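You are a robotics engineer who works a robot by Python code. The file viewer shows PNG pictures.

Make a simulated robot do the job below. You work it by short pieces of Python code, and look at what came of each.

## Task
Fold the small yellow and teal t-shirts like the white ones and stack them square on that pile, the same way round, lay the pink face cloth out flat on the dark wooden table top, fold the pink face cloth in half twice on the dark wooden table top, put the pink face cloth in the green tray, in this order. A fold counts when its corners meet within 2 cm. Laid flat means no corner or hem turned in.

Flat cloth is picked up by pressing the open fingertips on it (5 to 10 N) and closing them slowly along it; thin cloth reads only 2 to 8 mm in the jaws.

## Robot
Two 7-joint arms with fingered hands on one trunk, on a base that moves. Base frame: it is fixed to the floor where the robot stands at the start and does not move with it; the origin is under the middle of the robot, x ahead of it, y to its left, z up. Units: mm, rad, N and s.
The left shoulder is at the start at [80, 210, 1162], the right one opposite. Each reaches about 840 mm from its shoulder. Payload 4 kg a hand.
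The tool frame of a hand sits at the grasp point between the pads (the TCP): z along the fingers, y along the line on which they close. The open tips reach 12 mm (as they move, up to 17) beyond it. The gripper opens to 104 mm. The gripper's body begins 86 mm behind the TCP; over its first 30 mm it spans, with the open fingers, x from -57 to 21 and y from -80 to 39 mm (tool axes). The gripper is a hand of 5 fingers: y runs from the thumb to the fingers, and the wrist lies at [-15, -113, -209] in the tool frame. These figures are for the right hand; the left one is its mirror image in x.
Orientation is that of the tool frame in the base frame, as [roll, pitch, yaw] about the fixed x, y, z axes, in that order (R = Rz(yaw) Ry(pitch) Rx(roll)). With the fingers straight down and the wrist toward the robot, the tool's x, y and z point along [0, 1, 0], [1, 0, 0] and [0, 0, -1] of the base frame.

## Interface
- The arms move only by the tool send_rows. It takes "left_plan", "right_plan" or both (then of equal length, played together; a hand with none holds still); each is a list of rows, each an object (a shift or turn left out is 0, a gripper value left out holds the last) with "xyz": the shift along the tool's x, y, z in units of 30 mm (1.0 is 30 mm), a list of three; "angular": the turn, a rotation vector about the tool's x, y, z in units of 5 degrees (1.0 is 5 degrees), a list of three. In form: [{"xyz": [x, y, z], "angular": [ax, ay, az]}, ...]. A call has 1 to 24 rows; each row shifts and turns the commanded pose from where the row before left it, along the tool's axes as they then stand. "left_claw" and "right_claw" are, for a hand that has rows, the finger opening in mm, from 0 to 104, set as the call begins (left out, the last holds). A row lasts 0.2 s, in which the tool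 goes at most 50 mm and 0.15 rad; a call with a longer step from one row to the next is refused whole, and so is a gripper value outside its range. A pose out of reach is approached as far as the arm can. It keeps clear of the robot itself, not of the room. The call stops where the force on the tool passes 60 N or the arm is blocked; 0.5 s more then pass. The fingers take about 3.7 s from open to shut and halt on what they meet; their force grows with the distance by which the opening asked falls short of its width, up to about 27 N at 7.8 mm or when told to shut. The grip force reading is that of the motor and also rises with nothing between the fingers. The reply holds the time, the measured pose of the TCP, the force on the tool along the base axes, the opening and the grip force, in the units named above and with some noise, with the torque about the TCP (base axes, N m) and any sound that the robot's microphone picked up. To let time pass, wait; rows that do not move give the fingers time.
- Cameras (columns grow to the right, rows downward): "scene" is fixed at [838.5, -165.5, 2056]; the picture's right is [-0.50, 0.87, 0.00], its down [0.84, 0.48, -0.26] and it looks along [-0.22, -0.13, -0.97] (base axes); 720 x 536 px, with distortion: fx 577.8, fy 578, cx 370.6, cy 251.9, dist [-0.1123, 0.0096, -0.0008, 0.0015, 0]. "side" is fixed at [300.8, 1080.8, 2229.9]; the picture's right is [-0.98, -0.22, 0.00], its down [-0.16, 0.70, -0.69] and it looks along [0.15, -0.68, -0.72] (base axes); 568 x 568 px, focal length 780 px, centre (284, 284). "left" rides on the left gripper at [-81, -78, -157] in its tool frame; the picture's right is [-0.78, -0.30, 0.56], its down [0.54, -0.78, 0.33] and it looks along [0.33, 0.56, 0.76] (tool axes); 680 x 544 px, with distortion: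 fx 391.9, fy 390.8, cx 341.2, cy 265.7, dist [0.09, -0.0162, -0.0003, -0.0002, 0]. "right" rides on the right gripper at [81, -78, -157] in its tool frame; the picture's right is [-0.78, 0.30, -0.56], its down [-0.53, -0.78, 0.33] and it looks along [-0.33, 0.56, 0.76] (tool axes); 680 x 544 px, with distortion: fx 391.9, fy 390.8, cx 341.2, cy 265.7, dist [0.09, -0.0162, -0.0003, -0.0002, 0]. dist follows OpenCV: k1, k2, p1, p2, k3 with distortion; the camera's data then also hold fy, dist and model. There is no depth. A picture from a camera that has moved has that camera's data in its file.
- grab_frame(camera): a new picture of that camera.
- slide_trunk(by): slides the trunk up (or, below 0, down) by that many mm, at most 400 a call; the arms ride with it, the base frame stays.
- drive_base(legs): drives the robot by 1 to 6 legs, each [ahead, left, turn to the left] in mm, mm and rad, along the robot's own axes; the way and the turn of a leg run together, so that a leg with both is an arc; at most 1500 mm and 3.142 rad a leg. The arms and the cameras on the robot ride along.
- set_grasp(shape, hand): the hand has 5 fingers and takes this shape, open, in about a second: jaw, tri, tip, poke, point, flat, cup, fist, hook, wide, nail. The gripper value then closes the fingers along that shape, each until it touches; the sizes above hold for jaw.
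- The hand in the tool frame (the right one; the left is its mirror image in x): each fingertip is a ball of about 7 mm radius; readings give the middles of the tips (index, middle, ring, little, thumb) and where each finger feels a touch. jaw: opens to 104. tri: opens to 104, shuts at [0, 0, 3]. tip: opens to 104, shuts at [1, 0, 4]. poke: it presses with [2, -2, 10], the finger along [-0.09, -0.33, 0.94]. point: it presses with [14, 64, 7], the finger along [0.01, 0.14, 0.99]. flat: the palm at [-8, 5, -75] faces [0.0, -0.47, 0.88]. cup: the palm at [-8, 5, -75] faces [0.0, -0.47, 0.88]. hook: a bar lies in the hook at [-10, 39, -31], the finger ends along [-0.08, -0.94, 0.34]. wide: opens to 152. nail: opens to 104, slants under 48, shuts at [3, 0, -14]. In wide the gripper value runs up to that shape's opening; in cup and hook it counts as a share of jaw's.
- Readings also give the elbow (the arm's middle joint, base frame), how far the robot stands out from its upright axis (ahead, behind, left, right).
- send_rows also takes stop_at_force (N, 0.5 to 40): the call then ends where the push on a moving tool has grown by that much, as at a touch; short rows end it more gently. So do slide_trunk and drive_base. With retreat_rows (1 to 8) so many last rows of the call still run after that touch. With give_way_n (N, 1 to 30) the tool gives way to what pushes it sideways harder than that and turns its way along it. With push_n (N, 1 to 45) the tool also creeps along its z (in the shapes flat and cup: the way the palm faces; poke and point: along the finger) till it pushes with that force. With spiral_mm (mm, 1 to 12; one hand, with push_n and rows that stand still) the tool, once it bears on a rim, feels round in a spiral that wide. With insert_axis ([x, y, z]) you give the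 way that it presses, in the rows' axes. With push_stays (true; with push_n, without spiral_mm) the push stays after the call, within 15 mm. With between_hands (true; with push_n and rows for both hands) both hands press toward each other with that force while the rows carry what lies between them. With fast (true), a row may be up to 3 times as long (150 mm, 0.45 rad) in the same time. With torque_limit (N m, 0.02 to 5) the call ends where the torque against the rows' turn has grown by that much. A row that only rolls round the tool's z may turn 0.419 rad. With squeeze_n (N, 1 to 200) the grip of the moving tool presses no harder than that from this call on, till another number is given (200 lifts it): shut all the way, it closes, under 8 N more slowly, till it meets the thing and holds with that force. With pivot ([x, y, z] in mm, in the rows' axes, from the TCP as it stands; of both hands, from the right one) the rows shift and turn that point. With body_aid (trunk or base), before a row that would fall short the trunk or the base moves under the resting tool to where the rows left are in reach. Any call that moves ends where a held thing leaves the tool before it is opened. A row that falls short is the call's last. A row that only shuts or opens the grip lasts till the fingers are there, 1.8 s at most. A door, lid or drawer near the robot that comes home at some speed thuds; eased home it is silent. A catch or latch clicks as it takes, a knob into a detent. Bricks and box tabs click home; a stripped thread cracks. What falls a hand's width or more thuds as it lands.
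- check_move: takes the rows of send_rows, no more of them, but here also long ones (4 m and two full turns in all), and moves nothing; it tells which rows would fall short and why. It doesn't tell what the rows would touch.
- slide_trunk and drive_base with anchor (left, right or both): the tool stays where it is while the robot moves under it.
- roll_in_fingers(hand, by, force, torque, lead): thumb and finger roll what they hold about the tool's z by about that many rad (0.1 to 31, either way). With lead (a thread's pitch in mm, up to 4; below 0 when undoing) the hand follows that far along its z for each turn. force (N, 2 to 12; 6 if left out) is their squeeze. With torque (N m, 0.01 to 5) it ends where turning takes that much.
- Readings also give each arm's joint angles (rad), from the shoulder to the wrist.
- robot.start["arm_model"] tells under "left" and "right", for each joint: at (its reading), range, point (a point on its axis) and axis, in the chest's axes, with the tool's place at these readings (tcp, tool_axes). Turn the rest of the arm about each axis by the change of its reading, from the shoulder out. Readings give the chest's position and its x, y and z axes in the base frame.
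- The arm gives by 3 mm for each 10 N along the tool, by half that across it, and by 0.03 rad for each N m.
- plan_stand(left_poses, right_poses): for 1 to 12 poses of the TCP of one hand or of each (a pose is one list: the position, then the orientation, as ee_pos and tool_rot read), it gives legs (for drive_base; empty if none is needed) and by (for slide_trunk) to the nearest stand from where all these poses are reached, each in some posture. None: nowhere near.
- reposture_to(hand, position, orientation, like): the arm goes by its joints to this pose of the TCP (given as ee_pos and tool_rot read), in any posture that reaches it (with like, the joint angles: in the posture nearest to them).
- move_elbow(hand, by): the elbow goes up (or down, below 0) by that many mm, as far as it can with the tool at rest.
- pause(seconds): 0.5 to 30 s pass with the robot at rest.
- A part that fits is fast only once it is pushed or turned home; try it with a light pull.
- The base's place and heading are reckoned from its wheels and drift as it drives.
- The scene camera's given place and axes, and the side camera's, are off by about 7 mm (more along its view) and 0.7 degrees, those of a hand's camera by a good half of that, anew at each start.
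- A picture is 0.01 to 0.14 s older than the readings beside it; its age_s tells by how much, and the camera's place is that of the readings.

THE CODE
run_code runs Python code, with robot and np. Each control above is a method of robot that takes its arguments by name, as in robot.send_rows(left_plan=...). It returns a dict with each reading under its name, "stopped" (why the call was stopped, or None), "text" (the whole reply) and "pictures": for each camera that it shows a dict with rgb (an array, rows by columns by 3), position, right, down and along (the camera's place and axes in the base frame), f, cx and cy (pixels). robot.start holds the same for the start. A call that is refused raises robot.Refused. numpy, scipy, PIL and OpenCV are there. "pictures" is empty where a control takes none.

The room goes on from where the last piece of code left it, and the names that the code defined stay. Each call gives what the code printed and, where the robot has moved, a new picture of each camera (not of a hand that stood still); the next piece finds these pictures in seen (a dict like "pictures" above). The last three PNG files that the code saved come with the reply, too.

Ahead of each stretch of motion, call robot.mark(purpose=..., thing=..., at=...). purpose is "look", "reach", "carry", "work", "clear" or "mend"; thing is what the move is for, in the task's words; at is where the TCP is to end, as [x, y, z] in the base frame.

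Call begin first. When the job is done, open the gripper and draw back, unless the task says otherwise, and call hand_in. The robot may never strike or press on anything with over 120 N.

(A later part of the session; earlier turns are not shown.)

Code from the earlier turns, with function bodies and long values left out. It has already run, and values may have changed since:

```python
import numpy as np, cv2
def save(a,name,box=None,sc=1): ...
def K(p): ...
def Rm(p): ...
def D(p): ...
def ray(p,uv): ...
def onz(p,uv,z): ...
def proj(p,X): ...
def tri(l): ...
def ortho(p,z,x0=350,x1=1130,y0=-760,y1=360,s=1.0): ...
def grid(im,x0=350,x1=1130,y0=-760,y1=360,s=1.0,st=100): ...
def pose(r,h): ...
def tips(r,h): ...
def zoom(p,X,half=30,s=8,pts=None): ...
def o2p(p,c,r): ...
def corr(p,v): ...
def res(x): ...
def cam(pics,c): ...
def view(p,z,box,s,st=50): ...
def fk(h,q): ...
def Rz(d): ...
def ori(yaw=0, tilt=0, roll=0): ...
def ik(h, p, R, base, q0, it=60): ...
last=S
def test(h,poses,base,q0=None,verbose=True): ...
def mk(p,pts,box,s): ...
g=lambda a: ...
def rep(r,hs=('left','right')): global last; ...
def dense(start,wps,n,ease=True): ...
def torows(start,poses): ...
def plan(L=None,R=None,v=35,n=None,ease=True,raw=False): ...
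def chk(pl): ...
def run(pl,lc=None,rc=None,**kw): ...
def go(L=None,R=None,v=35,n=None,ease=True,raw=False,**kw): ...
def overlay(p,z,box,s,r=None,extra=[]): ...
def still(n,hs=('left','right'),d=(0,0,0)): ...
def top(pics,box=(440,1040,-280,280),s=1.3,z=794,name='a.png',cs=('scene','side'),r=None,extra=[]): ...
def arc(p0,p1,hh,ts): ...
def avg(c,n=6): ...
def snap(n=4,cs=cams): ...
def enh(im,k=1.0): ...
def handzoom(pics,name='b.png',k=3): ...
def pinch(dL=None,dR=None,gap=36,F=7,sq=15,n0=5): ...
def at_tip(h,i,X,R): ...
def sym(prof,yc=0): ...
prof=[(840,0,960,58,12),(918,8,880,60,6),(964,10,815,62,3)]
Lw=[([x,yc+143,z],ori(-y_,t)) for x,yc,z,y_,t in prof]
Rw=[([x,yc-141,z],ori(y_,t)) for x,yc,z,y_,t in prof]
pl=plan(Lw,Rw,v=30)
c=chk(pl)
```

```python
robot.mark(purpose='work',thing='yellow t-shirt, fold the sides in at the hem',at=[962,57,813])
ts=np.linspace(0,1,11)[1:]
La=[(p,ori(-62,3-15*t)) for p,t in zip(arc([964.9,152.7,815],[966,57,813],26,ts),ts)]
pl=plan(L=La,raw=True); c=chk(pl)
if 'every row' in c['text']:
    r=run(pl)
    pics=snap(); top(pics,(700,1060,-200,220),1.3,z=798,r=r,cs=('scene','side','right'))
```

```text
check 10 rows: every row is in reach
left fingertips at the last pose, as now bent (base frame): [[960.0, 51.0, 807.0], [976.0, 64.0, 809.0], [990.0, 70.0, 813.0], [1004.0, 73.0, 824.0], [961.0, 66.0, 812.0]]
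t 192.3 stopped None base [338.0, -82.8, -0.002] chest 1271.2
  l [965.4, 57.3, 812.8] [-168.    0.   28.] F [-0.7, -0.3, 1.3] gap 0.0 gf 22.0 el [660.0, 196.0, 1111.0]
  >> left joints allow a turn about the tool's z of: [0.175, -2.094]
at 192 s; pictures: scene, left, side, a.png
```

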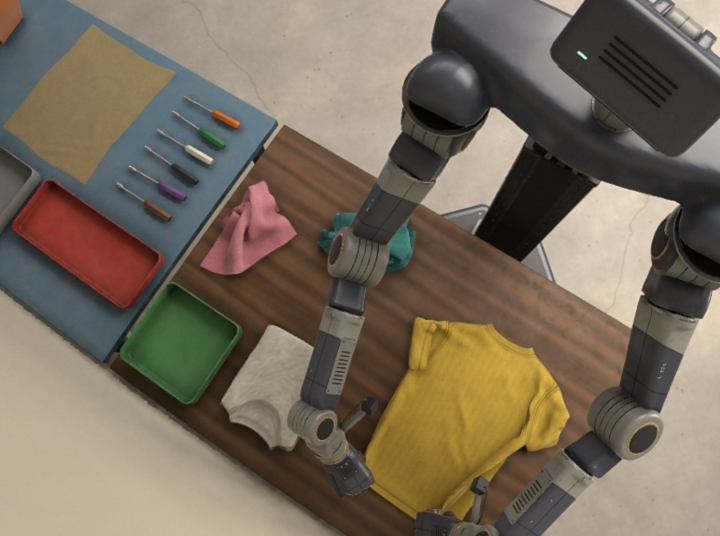

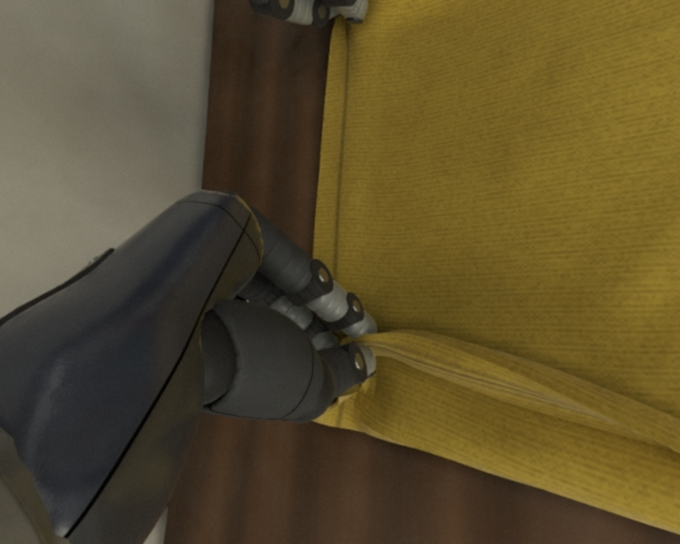

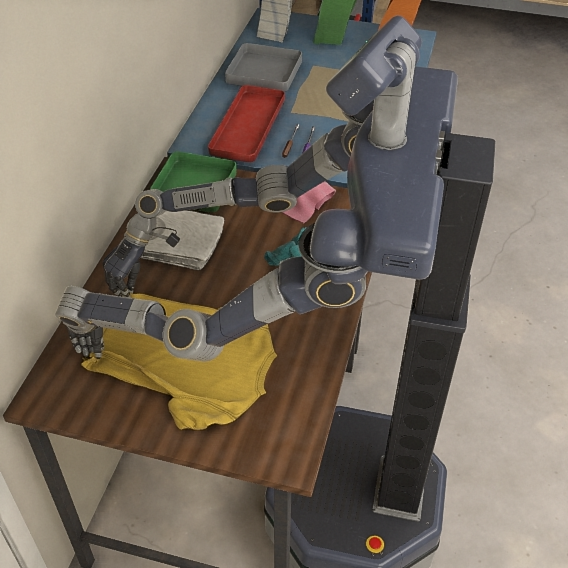

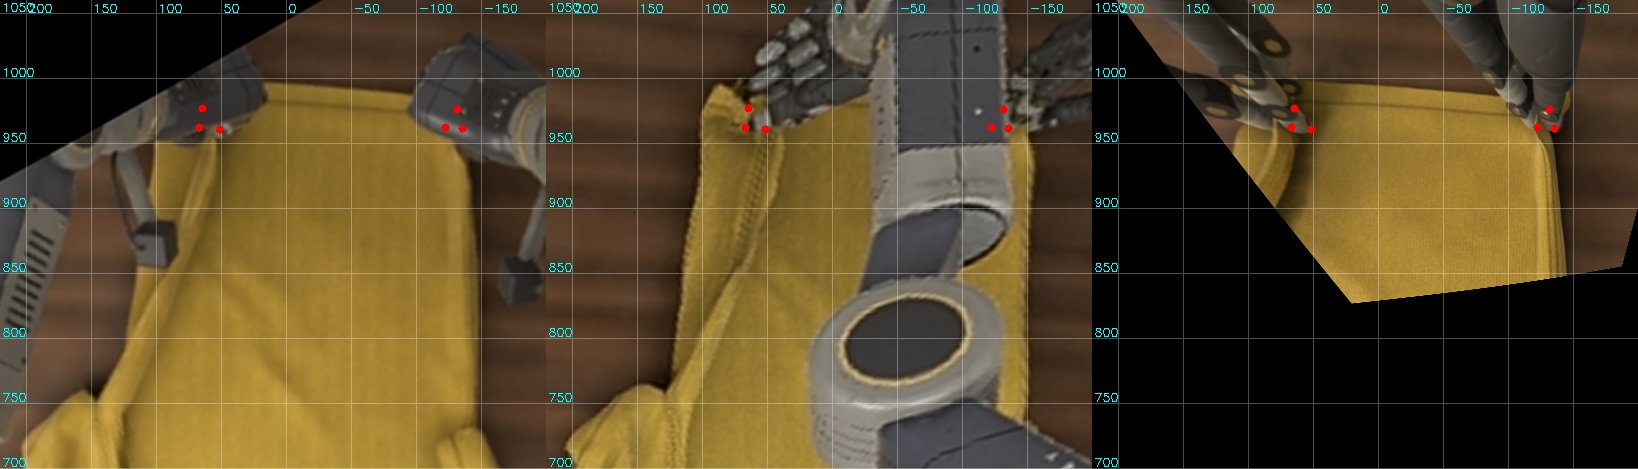

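```python
r=go(L=[([967,38,815],ori(-62,-8))],n=6,lc=24,ease=False)
ts=np.linspace(0,1,11)[1:]
Ra=[(p,ori(62,3-15*t)) for p,t in zip(arc([964.2,-130.5,815],[966,-35,813],26,ts),ts)]
La=dense(pose(last,'left'),[(np.array([962,42,860.]),ori(-62,-2)),(np.array([900,110,900.]),ori(-66,0)),(np.array([760,185,900.]),ori(-75,0))],13)
Ra=[pose(last,'right')]*3+Ra
pl=plan(La,Ra,raw=True); c=chk(pl)
if 'every row' in c['text']:
    r=run(pl,lc=36)
    pics=snap(); top(pics,(500,1060,-220,260),1.4,z=798,r=r)
```

```text
t 193.9 stopped None base [338.0, -82.8, -0.002] chest 1271.2
  l [966.8, 37.4, 814.8] [-172.    0.   28.] F [-0.2, 0.1, -1.2] gap 24.3 gf 0.0 el [655.0, 196.0, 1104.0]
  >> left joints allow a turn about the tool's z of: [0.175, -2.094]
check 13 rows: right hand would fall short: row 13 (row 13: joint 4 at its end (1 is at the shoulder); short by 9.0 mm and 0.035 rad; the last pose is in reach with the trunk moved by -50.0 mm; with body_aid the robot looks for a place from which the rows are in reach)
left fingertips at the last pose, as now bent (base frame): [[759.0, 165.0, 896.0], [775.0, 169.0, 896.0], [790.0, 173.0, 900.0], [807.0, 175.0, 912.0], [754.0, 205.0, 897.0]]
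right fingertips at the last pose, as now bent (base frame): [[962.0, -28.0, 807.0], [977.0, -38.0, 807.0], [990.0, -49.0, 813.0], [1004.0, -52.0, 825.0], [962.0, -41.0,
at 194 s; pictures: scene, left, side
```

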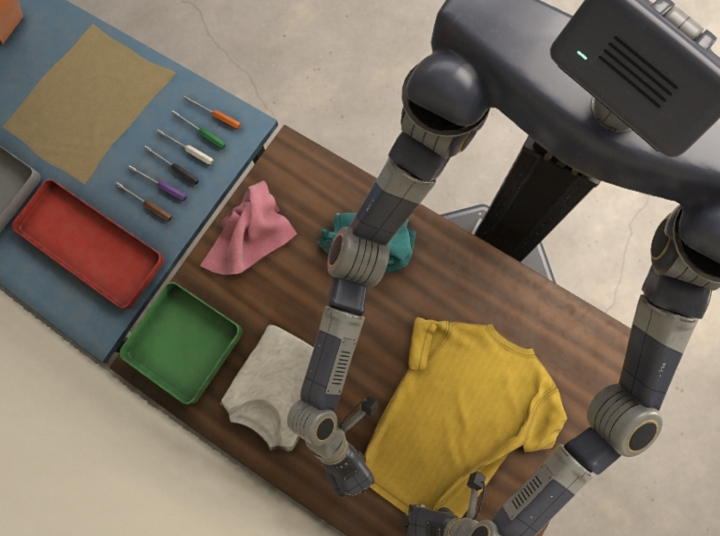

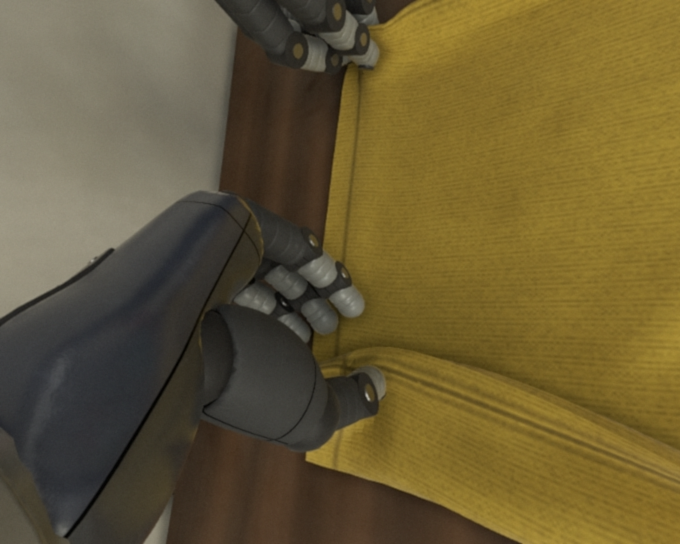

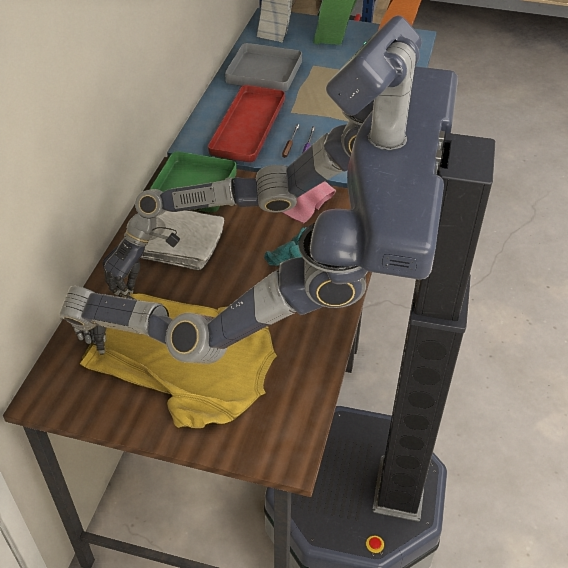

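```python
Ra=[(p,ori(62-8*t,3-8*t)) for p,t in zip(arc([964.2,-130.5,815],[964,-35,813],26,ts),ts)]
Ra=[pose(last,'right')]*3+Ra
pl=plan(La,Ra,raw=True); c=chk(pl)
if 'every row' in c['text']:
    r=run(pl,lc=36)
    pics=snap(); top(pics,(500,1060,-220,260),1.4,z=798,r=r)
```

```text
check 13 rows: every row is in reach
left fingertips at the last pose, as now bent (base frame): [[759.0, 165.0, 896.0], [775.0, 169.0, 896.0], [790.0, 173.0, 900.0], [807.0, 175.0, 912.0], [754.0, 205.0, 897.0]]
right fingertips at the last pose, as now bent (base frame): [[962.0, -28.0, 808.0], [975.0, -39.0, 808.0], [986.0, -52.0, 813.0], [999.0, -59.0, 825.0], [960.0, -41.0, 810.0]]
t 197.6 stopped None base [338.0, -82.8, -0.002] chest 1270.9
  l [759.3, 185.3, 899.8] [180.   0.  15.] F [0.2, -0.5, -1.4] gap 35.1 gf 0.0 el [450.0, 311.0, 1035.9]
  r [964.3, -35.6, 813.5] [-175.    0.  144.] F [-0.6, -0.4, -0.3] gap 0.0 gf 22.1 el [655.0, -257.0, 1092.0]
  >> left joints allow a turn about the tool's z of: [2.269, -2.443] | right joints allow a turn about the tool's z of: [1.396, -0.175]
at 198 s; pictures: scene, right, left, side, a.png
```

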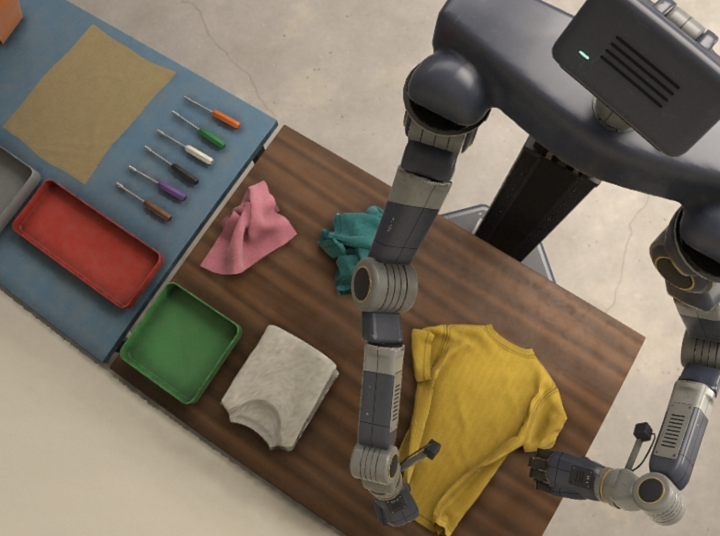

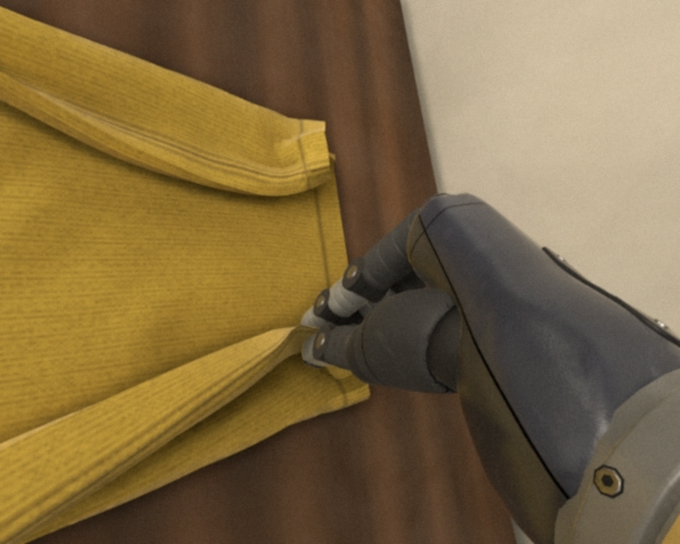

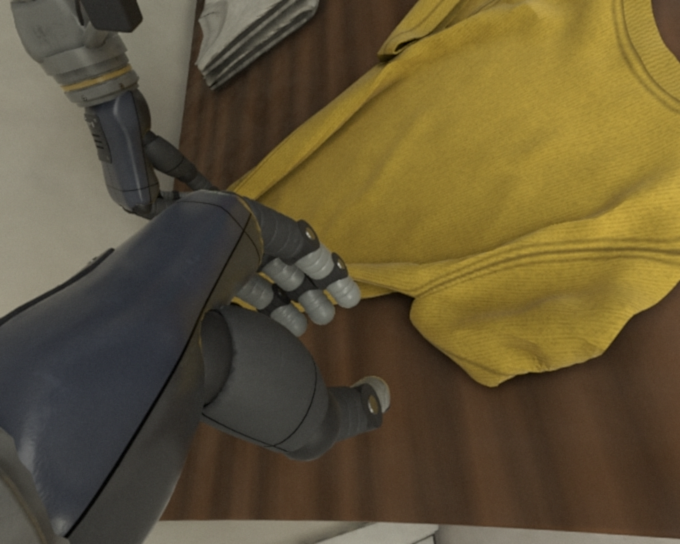

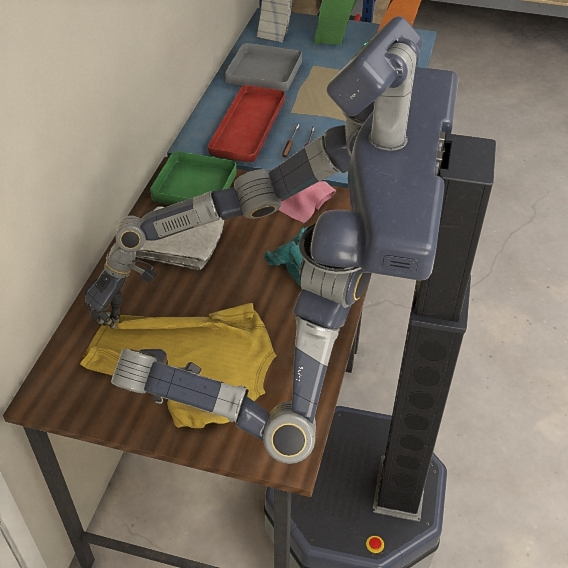

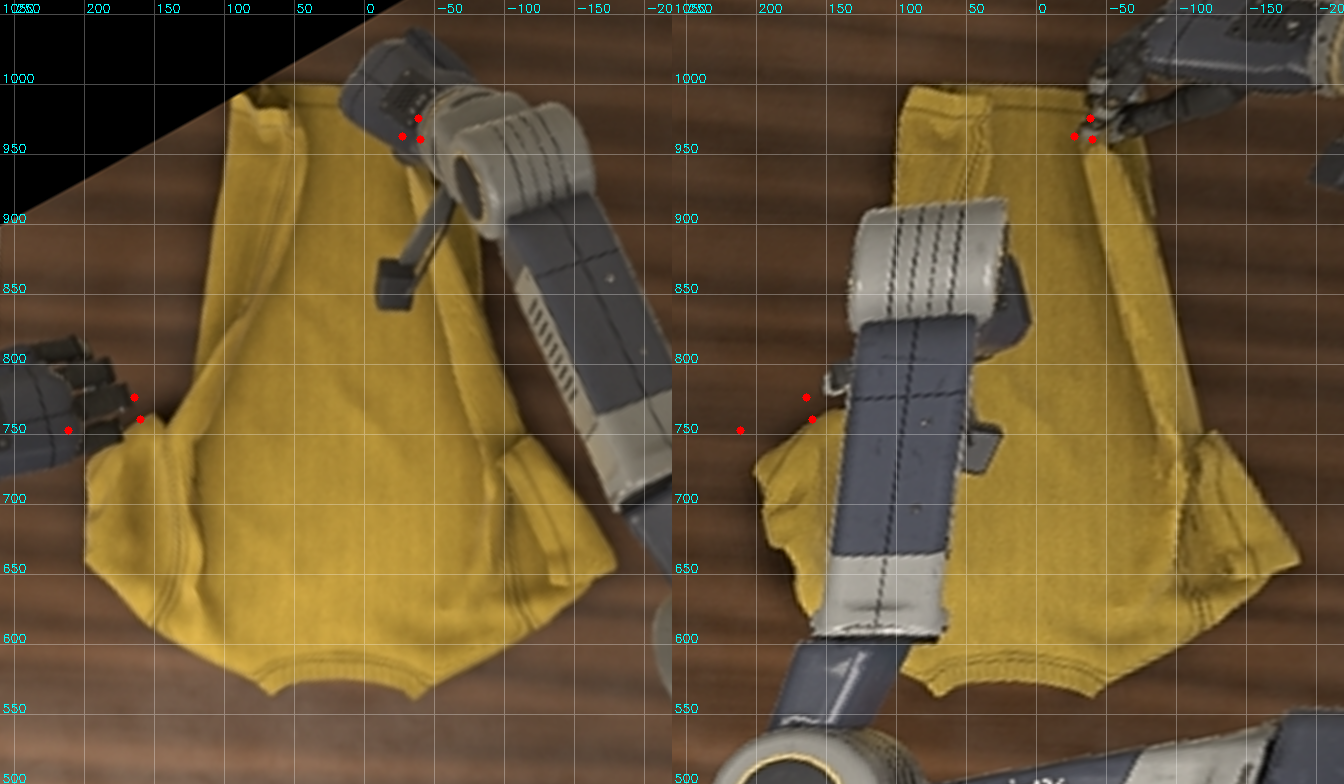

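```python
r=go(R=[([962,-16,815],ori(54,-3))],n=6,rc=24,ease=False)
robot.mark(purpose='reach',thing='yellow t-shirt, both sleeves',at=[690,184,830])
Lw=[([720,186,880],ori(-84,0)),([688,184,850],ori(-90,1)),([688,184,832],ori(-90,1))]
Rw=[([957,-20,860],ori(55,0)),([820,-100,900],ori(72,0)),([680,-150,870],ori(96,1)),([671,-153,832],ori(100,1))]
pl=plan(Lw,Rw,v=36); c=chk(pl)
if 'every row' in c['text']:
    r=run(pl,rc=33)
    pics=snap(); save(np.hstack([overlay(cam(pics,'left'),802,(590,790,80,240),3,r),overlay(cam(pics,'right'),802,(590,790,-220,-60),3,r)]),'a.png')
```

```text
t 199.1 stopped None base [338.0, -82.8, -0.002] chest 1270.9
  r [961.3, -16.5, 814.0] [-177.    0.  144.] F [1.1, -0.7, 0.6] gap 24.9 gf 0.0 el [652.0, -251.0, 1089.0]
  >> right joints allow a turn about the tool's z of: [1.396, -0.175]
check 18 rows: every row is in reach
left fingertips at the last pose, as now bent (base frame): [[682.0, 159.0, 828.0], [699.0, 159.0, 828.0], [715.0, 159.0, 832.0], [731.0, 156.0, 844.0], [688.0, 210.0, 828.0]]
right fingertips at the last pose, as now bent (base frame): [[662.0, -135.0, 829.0], [679.0, -132.0, 829.0], [694.0, -128.0, 832.0], [710.0, -125.0, 845.0], [674.0, -172.0, 829.0]]
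t 203.5 stopped None base [338.0, -82.8, -0.002] chest 1271.2
  l [688.0, 183.3, 831.7] [179.  -0.  -0.] F [-0.8, -0.3, 1.6] gap 35.1 gf 0.2 el [401.0, 283.0, 1015.0]
  r [670.9, -153.0, 832.4] [ 179.   -0. -170.] F [-0.7, 0.5, 0.7] gap 32.1 gf 0.1 el [414.9, -312.0, 971.0]
  >> left joints allow a turn about the tool's z of: [2.443, -2.443] | right joints allow a turn about the tool's z of: [0.873, -2.793]
at 204 s; pictures: scene, right, left, side, a.png
```

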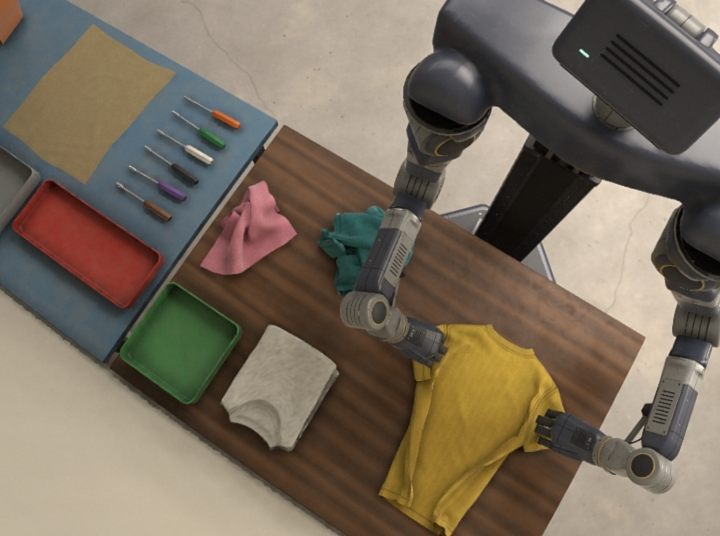

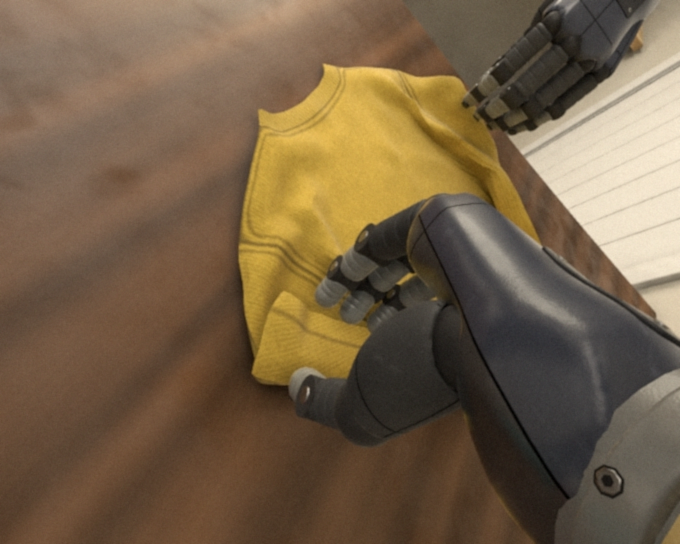

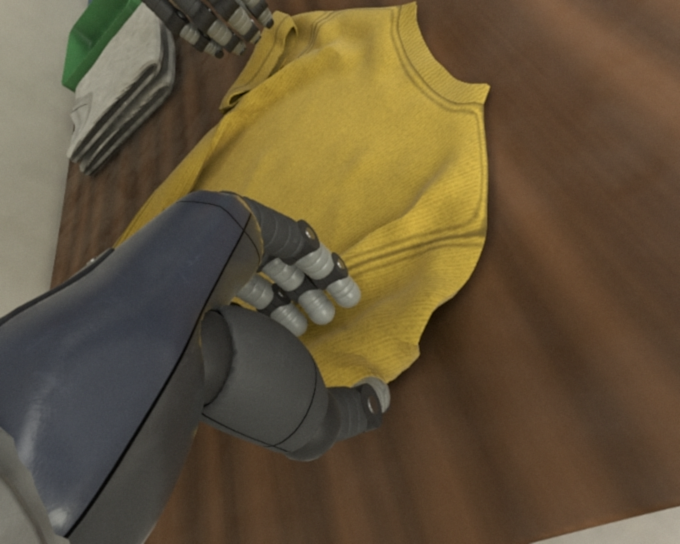

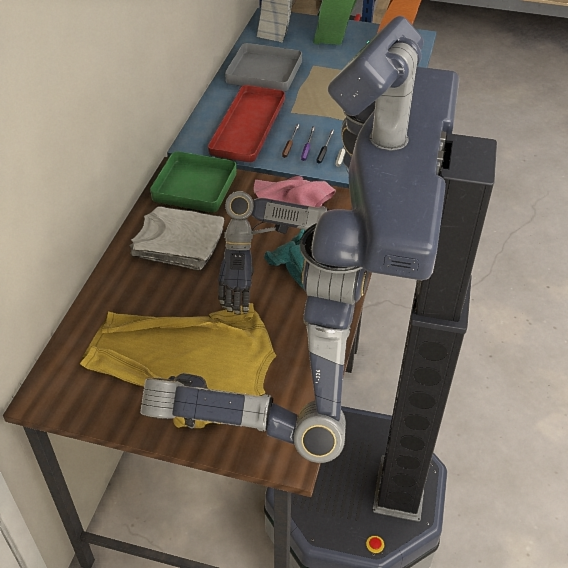

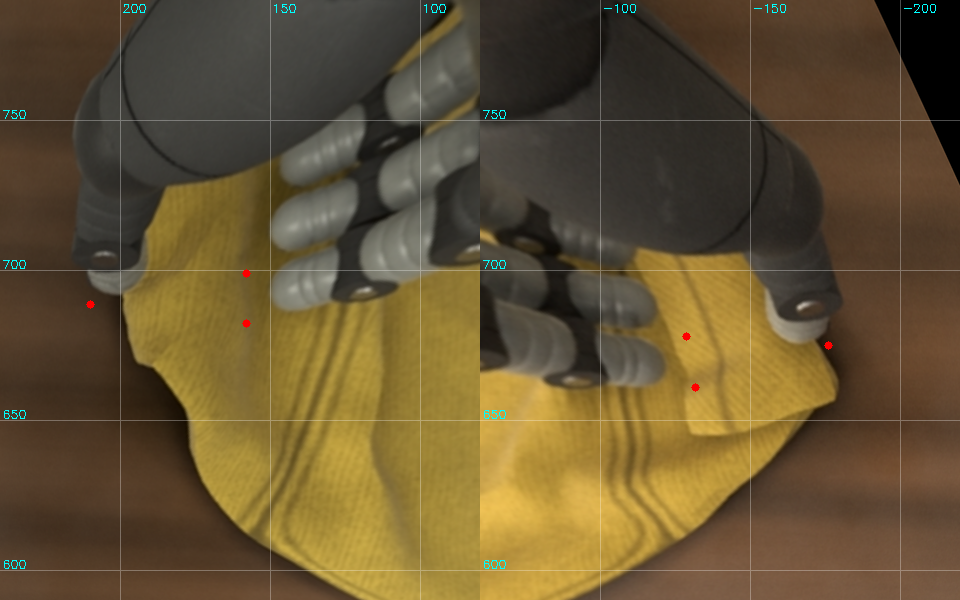

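```python
go(L=[([688,184,811],ori(-90,1))],R=[([671,-157,811],ori(100,1))],n=3)
r=pinch(8,8,gap=33,F=5,sq=15,n0=5)
pics=snap(); handzoom(pics); top(pics,(500,1060,-220,260),1.4,z=798,r=r)
```

```text
t 204.5 stopped None base [338.0, -82.8, -0.002] chest 1271.2
  l [687.9, 183.9, 811.2] [179.   0.  -0.] F [-0.9, 0.1, 1.6] gap 35.1 gf 0.1 el [403.0, 279.0, 1013.0]
  r [671.0, -157.1, 811.1] [ 179.    0. -170.] F [0.1, 1.3, 2.3] gap 32.1 gf 0.0 el [411.0, -308.0, 971.0]
  >> left joints allow a turn about the tool's z of: [2.443, -2.443] | right joints allow a turn about the tool's z of: [0.873, -2.793]
t 205.9 stopped None base [338.0, -82.8, -0.002] chest 1271.2
  l [688.0, 184.0, 807.5] [179.   0.  -0.] F [-0.6, 0.1, 1.1] gap 35.1 gf 0.0 el [403.0, 278.0, 1012.0]
  r [671.2, -156.9, 807.7] [ 179.   -0. -170.] F [0.0, 0.4, 2.5] gap 32.1 gf 0.1 el [410.0, -308.0, 971.0]
  >> left_mean force: [-0.53, 0.07, 1.32] | right_mean force: [0.54, 0.5, 1.74] | left joints allow a turn about the tool's z of: [2.443, -2.443] | right joints allow a turn about the tool's z of: [0.698, -2.793]
t 208.1 stopped None base [338.0, -82.8, -0.002] chest 1271.3
  l [688.3, 175.8, 804.9] [179.   0.  -0.] F [-0.2, 0.4, 4.6] gap 0.0 gf 15.0 el [403.0, 274.0, 1010.0]
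  r [669.7, -149.3, 805.4] [ 179.    0. -170.] F [0.8, 1.6, 5.4] gap 0.0 gf 15.1 el [410.0, -307.0, 971.0]
  >> left_mean force: [-0.48, 0.05, 4.96] | right_mean force: [1.49, 1.15, 4.57] | left joints allow a turn about the tool's z of: [2.443, -2.443] | right joints allow a turn about the tool's z of: [0.698, -2.793]
left tips y [2.7, 3.7, -0.1, 2.3, -9.6]
right tips y [3.0, 2.5, 0.2, 2.3, -11.8]
at 209 s; pictures: scene, right, left, side, b.png, a.png
```

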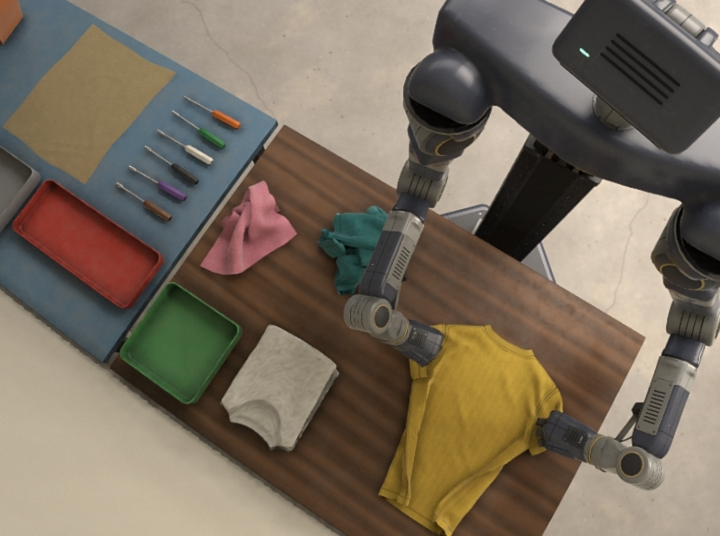

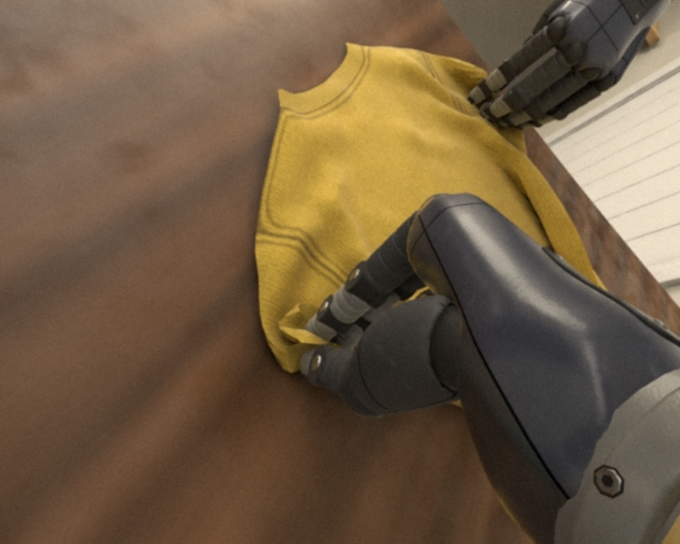

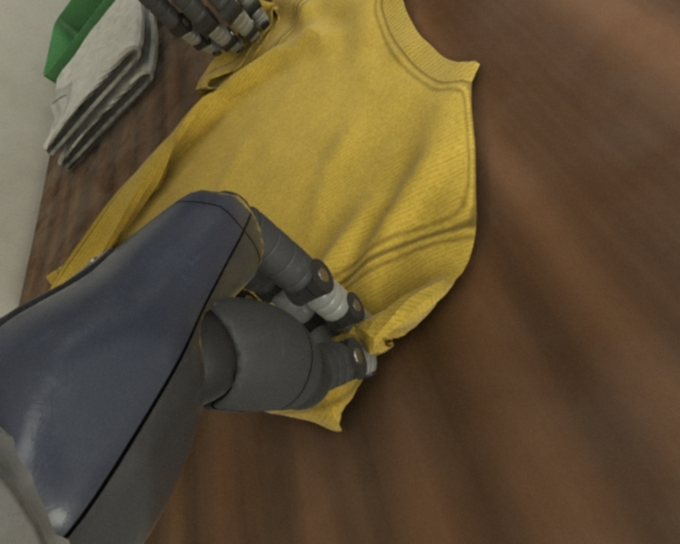

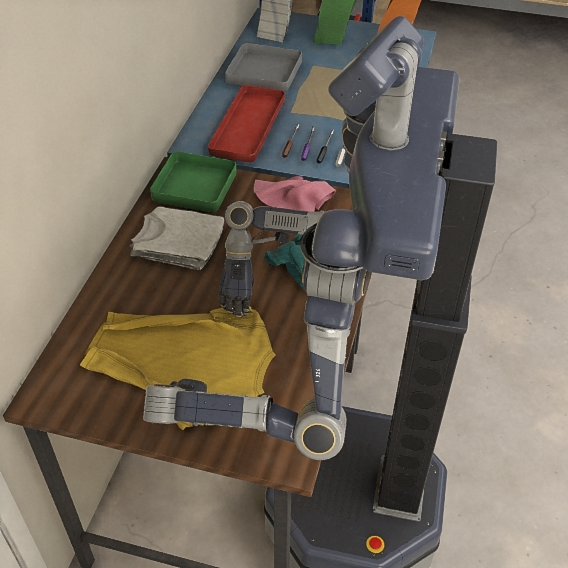

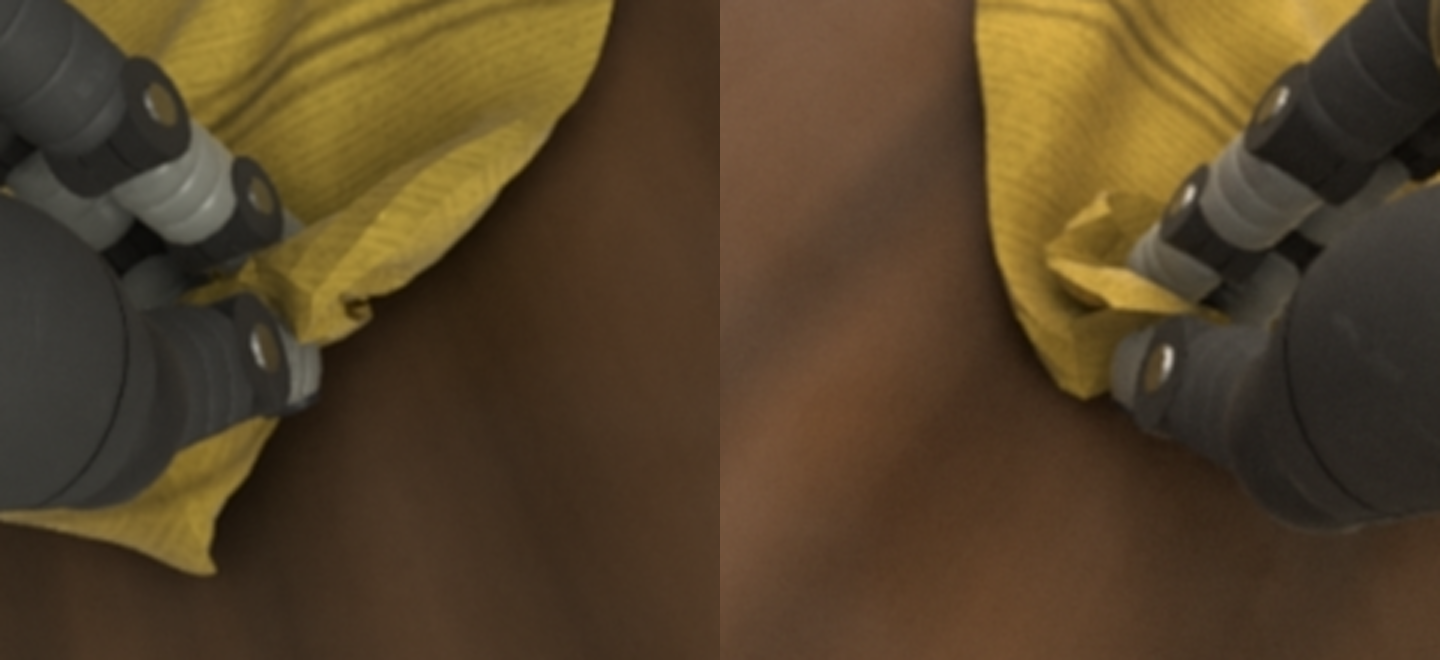

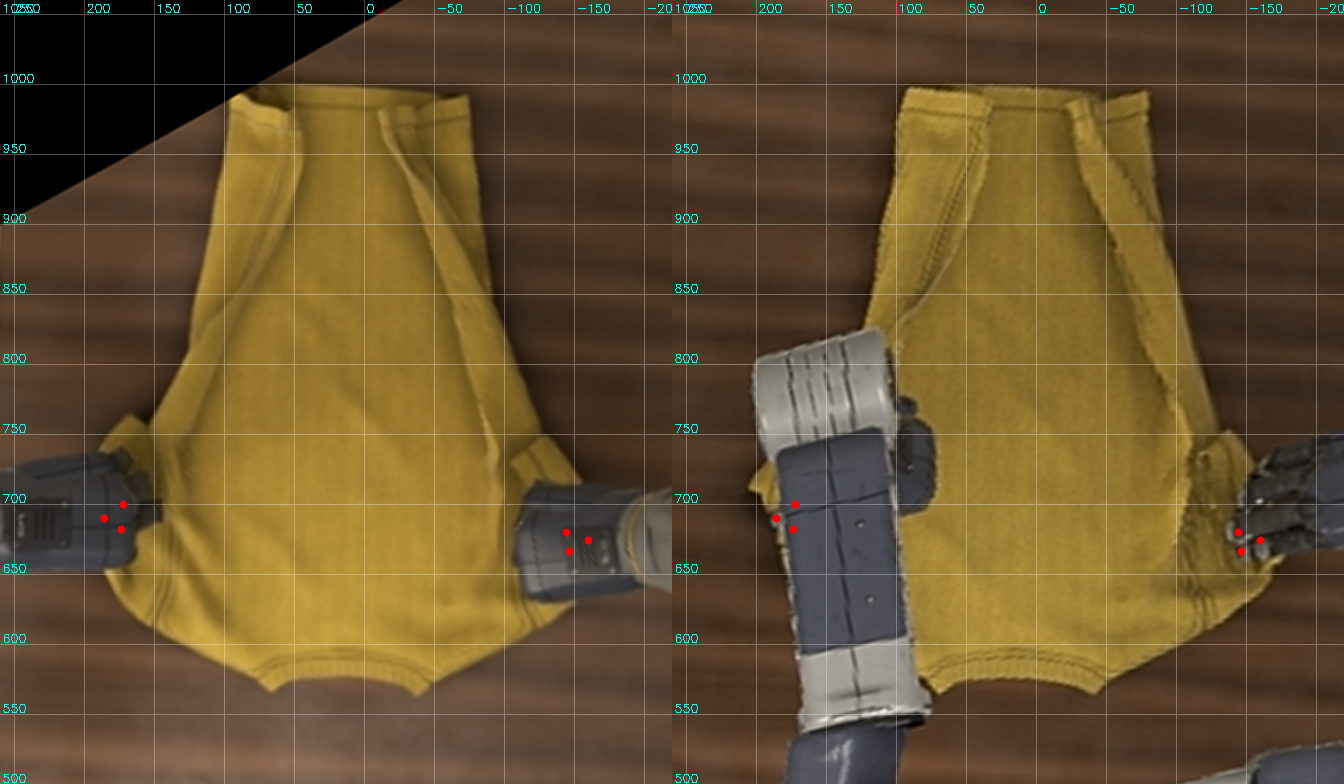

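```python
robot.mark(purpose='work',thing='yellow t-shirt, fold right sleeve in',at=[662,-18,820])
ts=np.linspace(0,1,12)[1:]
Ra=[(p,ori(100-14*t,1-19*t)) for p,t in zip(arc([669.7,-149.3,808],[662,-20,821],52,ts),ts)]
pl=plan(R=Ra,raw=True); c=chk(pl)
if 'every row' in c['text']:
    r=run(pl)
    pics=snap(); top(pics,(500,1060,-220,260),1.4,z=798,r=r)
```

```text
check 11 rows: every row is in reach
right fingertips at the last pose, as now bent (base frame): [[659.0, -18.0, 815.0], [673.0, -19.0, 815.0], [690.0, -22.0, 819.0], [705.0, -17.0, 831.0], [663.0, -32.0, 820.0]]
t 211.3 stopped None base [338.0, -82.8, -0.002] chest 1271.2
  r [662.1, -20.2, 820.2] [-162.   -0.  176.] F [0.3, -0.3, 3.1] gap 0.0 gf 14.8 el [519.0, -317.0, 989.0]
  >> right joints allow a turn about the tool's z of: [2.094, -2.443]
at 212 s; pictures: scene, right, side, a.png
```

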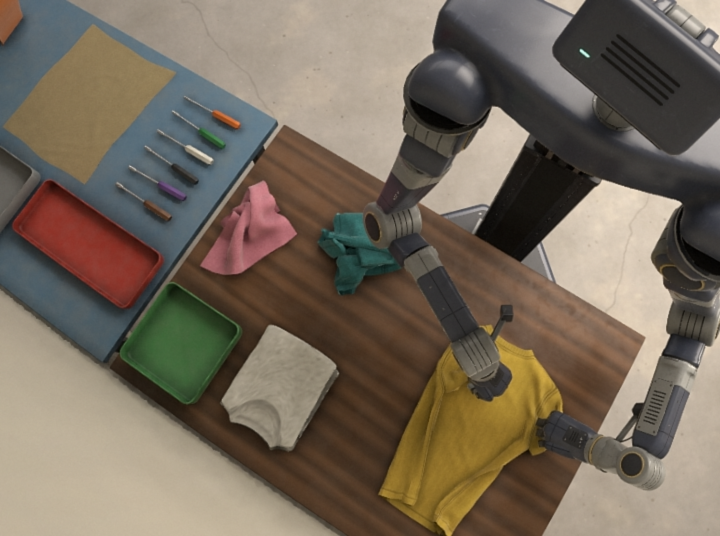

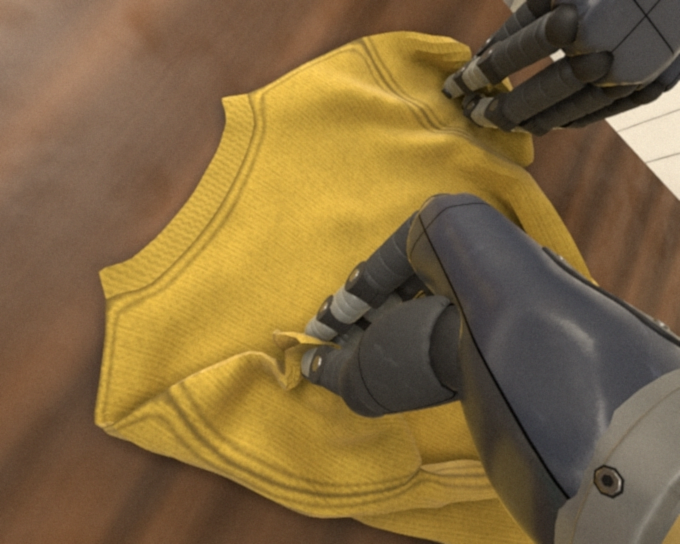

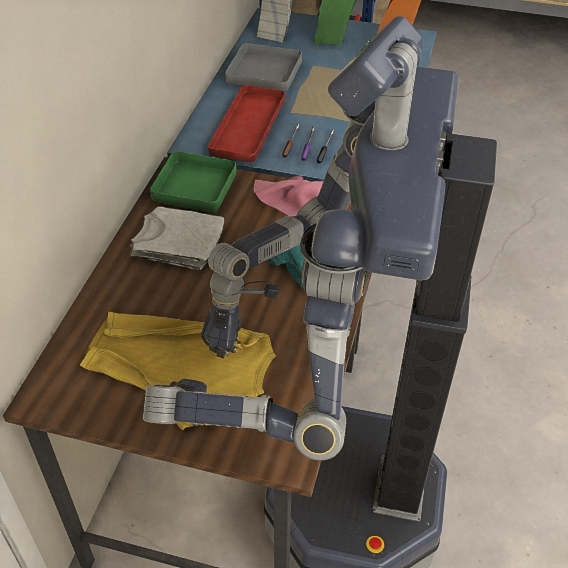

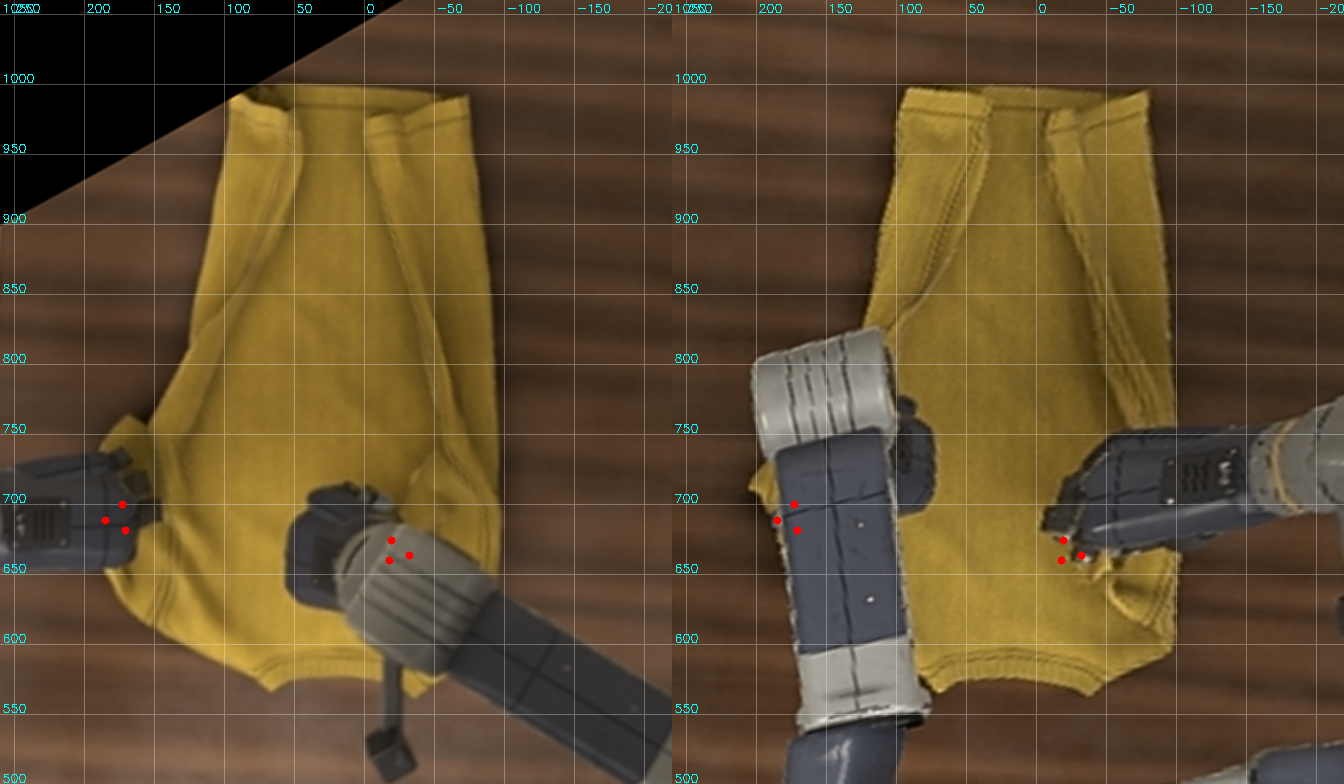

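```python
r=go(R=[([662,20,821],ori(86,-18))],n=5)
pics=snap(); top(pics,(500,1060,-220,260),1.4,z=798,r=r)
```

```text
t 213.2 stopped None base [338.0, -82.8, -0.002] chest 1271.2
  r [662.4, 20.3, 820.3] [-162.    0.  176.] F [-0.4, -0.8, 1.6] gap 0.0 gf 15.3 el [551.0, -294.0, 1002.0]
  >> right joints allow a turn about the tool's z of: [2.094, -1.745]
at 213 s; pictures: scene, right, side, a.png
```

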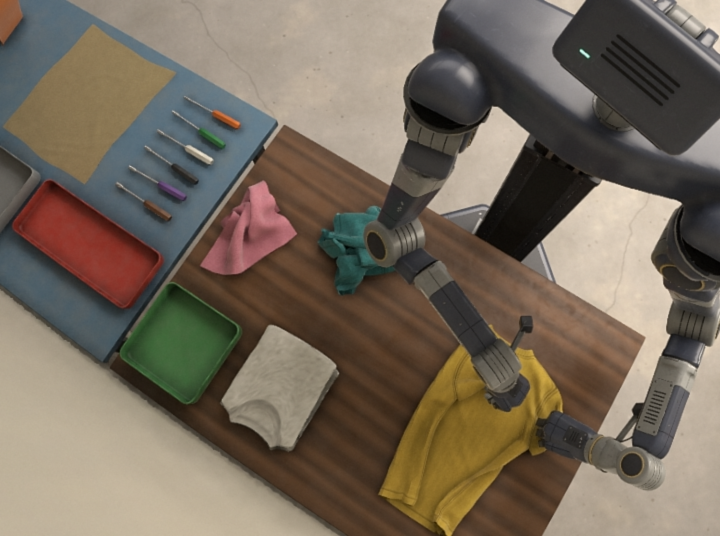

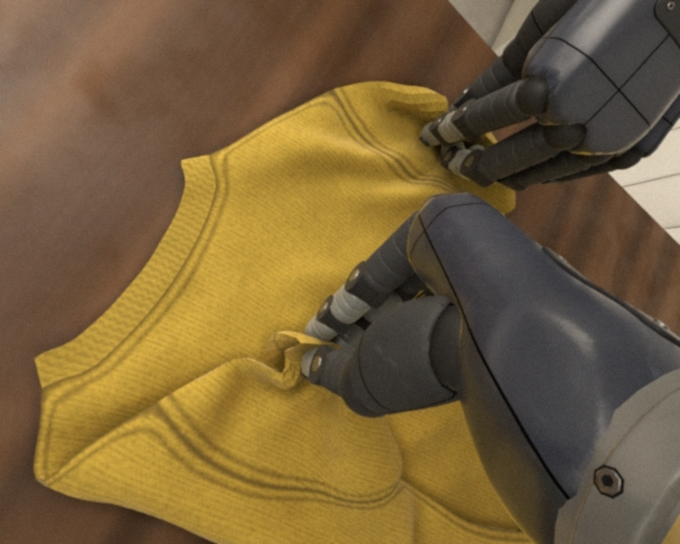

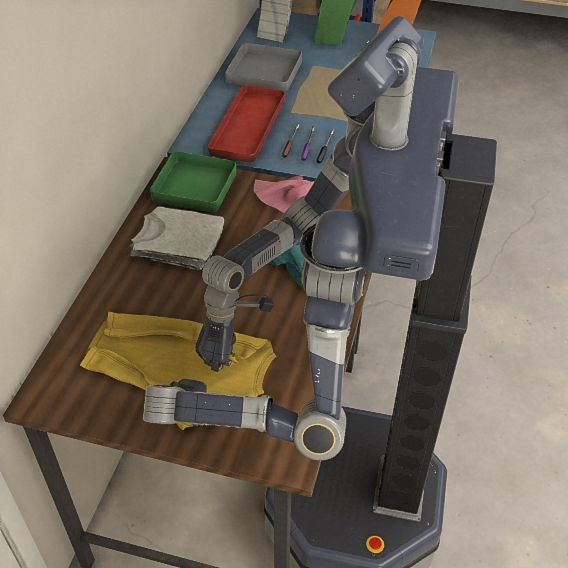

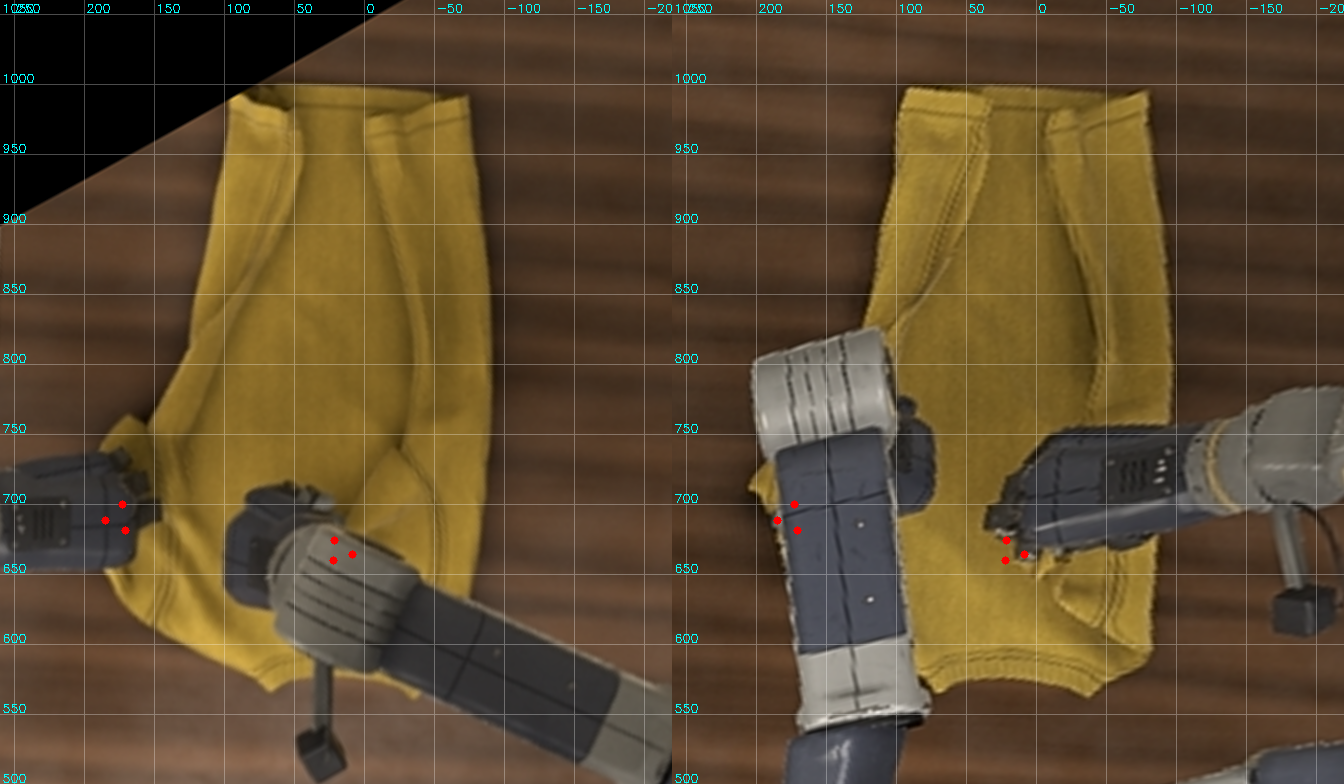

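```python
r=go(R=[([652,32,818],ori(84,-18))],n=3)
r=go(R=[([652,50,820],ori(84,-6))],n=6,rc=26,ease=False)
robot.mark(purpose='work',thing='yellow t-shirt, fold left sleeve in',at=[660,15,826])
Ra=dense(pose(last,'right'),[(np.array([652,45,865.]),ori(82,-2)),(np.array([635,-60,905.]),ori(60,0)),(np.array([610,-150,915.]),ori(35,0))],16)
ts=np.linspace(0,1,12)[1:]
La=[pose(last,'left')]*5+[(p,ori(-90+4*t,1-19*t)) for p,t in zip(arc([688.3,175.8,808],[660,18,826],62,ts),ts)]
pl=plan(La,Ra,raw=True); c=chk(pl)
if 'every row' in c['text']:
    r=run(pl)
    pics=snap(); top(pics,(500,1060,-220,260),1.4,z=798,r=r)
```

```text
t 214.2 stopped None base [338.0, -82.8, -0.002] chest 1271.7
  r [652.0, 32.3, 818.0] [-162.   -0.  174.] F [1.1, -1.0, 1.8] gap 0.0 gf 15.4 el [554.0, -289.0, 1004.0]
  >> right joints allow a turn about the tool's z of: [2.618, -1.571]
t 216.0 stopped None base [338.0, -82.8, -0.002] chest 1271.7
  r [652.0, 49.8, 820.1] [-174.    0.  174.] F [-1.3, -0.2, -0.6] gap 26.1 gf 0.0 el [517.0, -306.0, 989.0]
  >> right joints allow a turn about the tool's z of: [3.316, -2.269]
check 16 rows: every row is in reach
left fingertips at the last pose, as now bent (base frame): [[654.0, 13.0, 817.0], [671.0, 17.0, 818.0], [687.0, 20.0, 824.0], [704.0, 16.0, 835.0], [660.0, 27.0, 822.0]]
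right fingertips at the last pose, as now bent (base frame): [[623.0, -133.0, 911.0], [633.0, -147.0, 911.0], [642.0, -160.0, 915.0], [652.0, -172.0, 927.0], [593.0, -162.0, 912.0]]
t 220.2 stopped None base [338.0, -82.8, -0.002] chest 1270.9
  l [660.1, 18.0, 824.1] [-162.   -0.    4.] F [-0.2, -0.2, 1.4] gap 0.0 gf 15.2 el [429.0, 228.0, 988.0]
  r [610.3, -150.3, 914.9] [180.  -0. 125.] F [1.2, 0.4, -1.5] gap 26.1 gf 0.1 el [238.0, -241.0, 1035.0]
  >> left joints allow a turn about the tool's z of: [2.618, -2.094] | right joints allow a turn about the tool's z of: [0.0, -1.222]
at 220 s; pictures: scene, right, left, side, a.png
```

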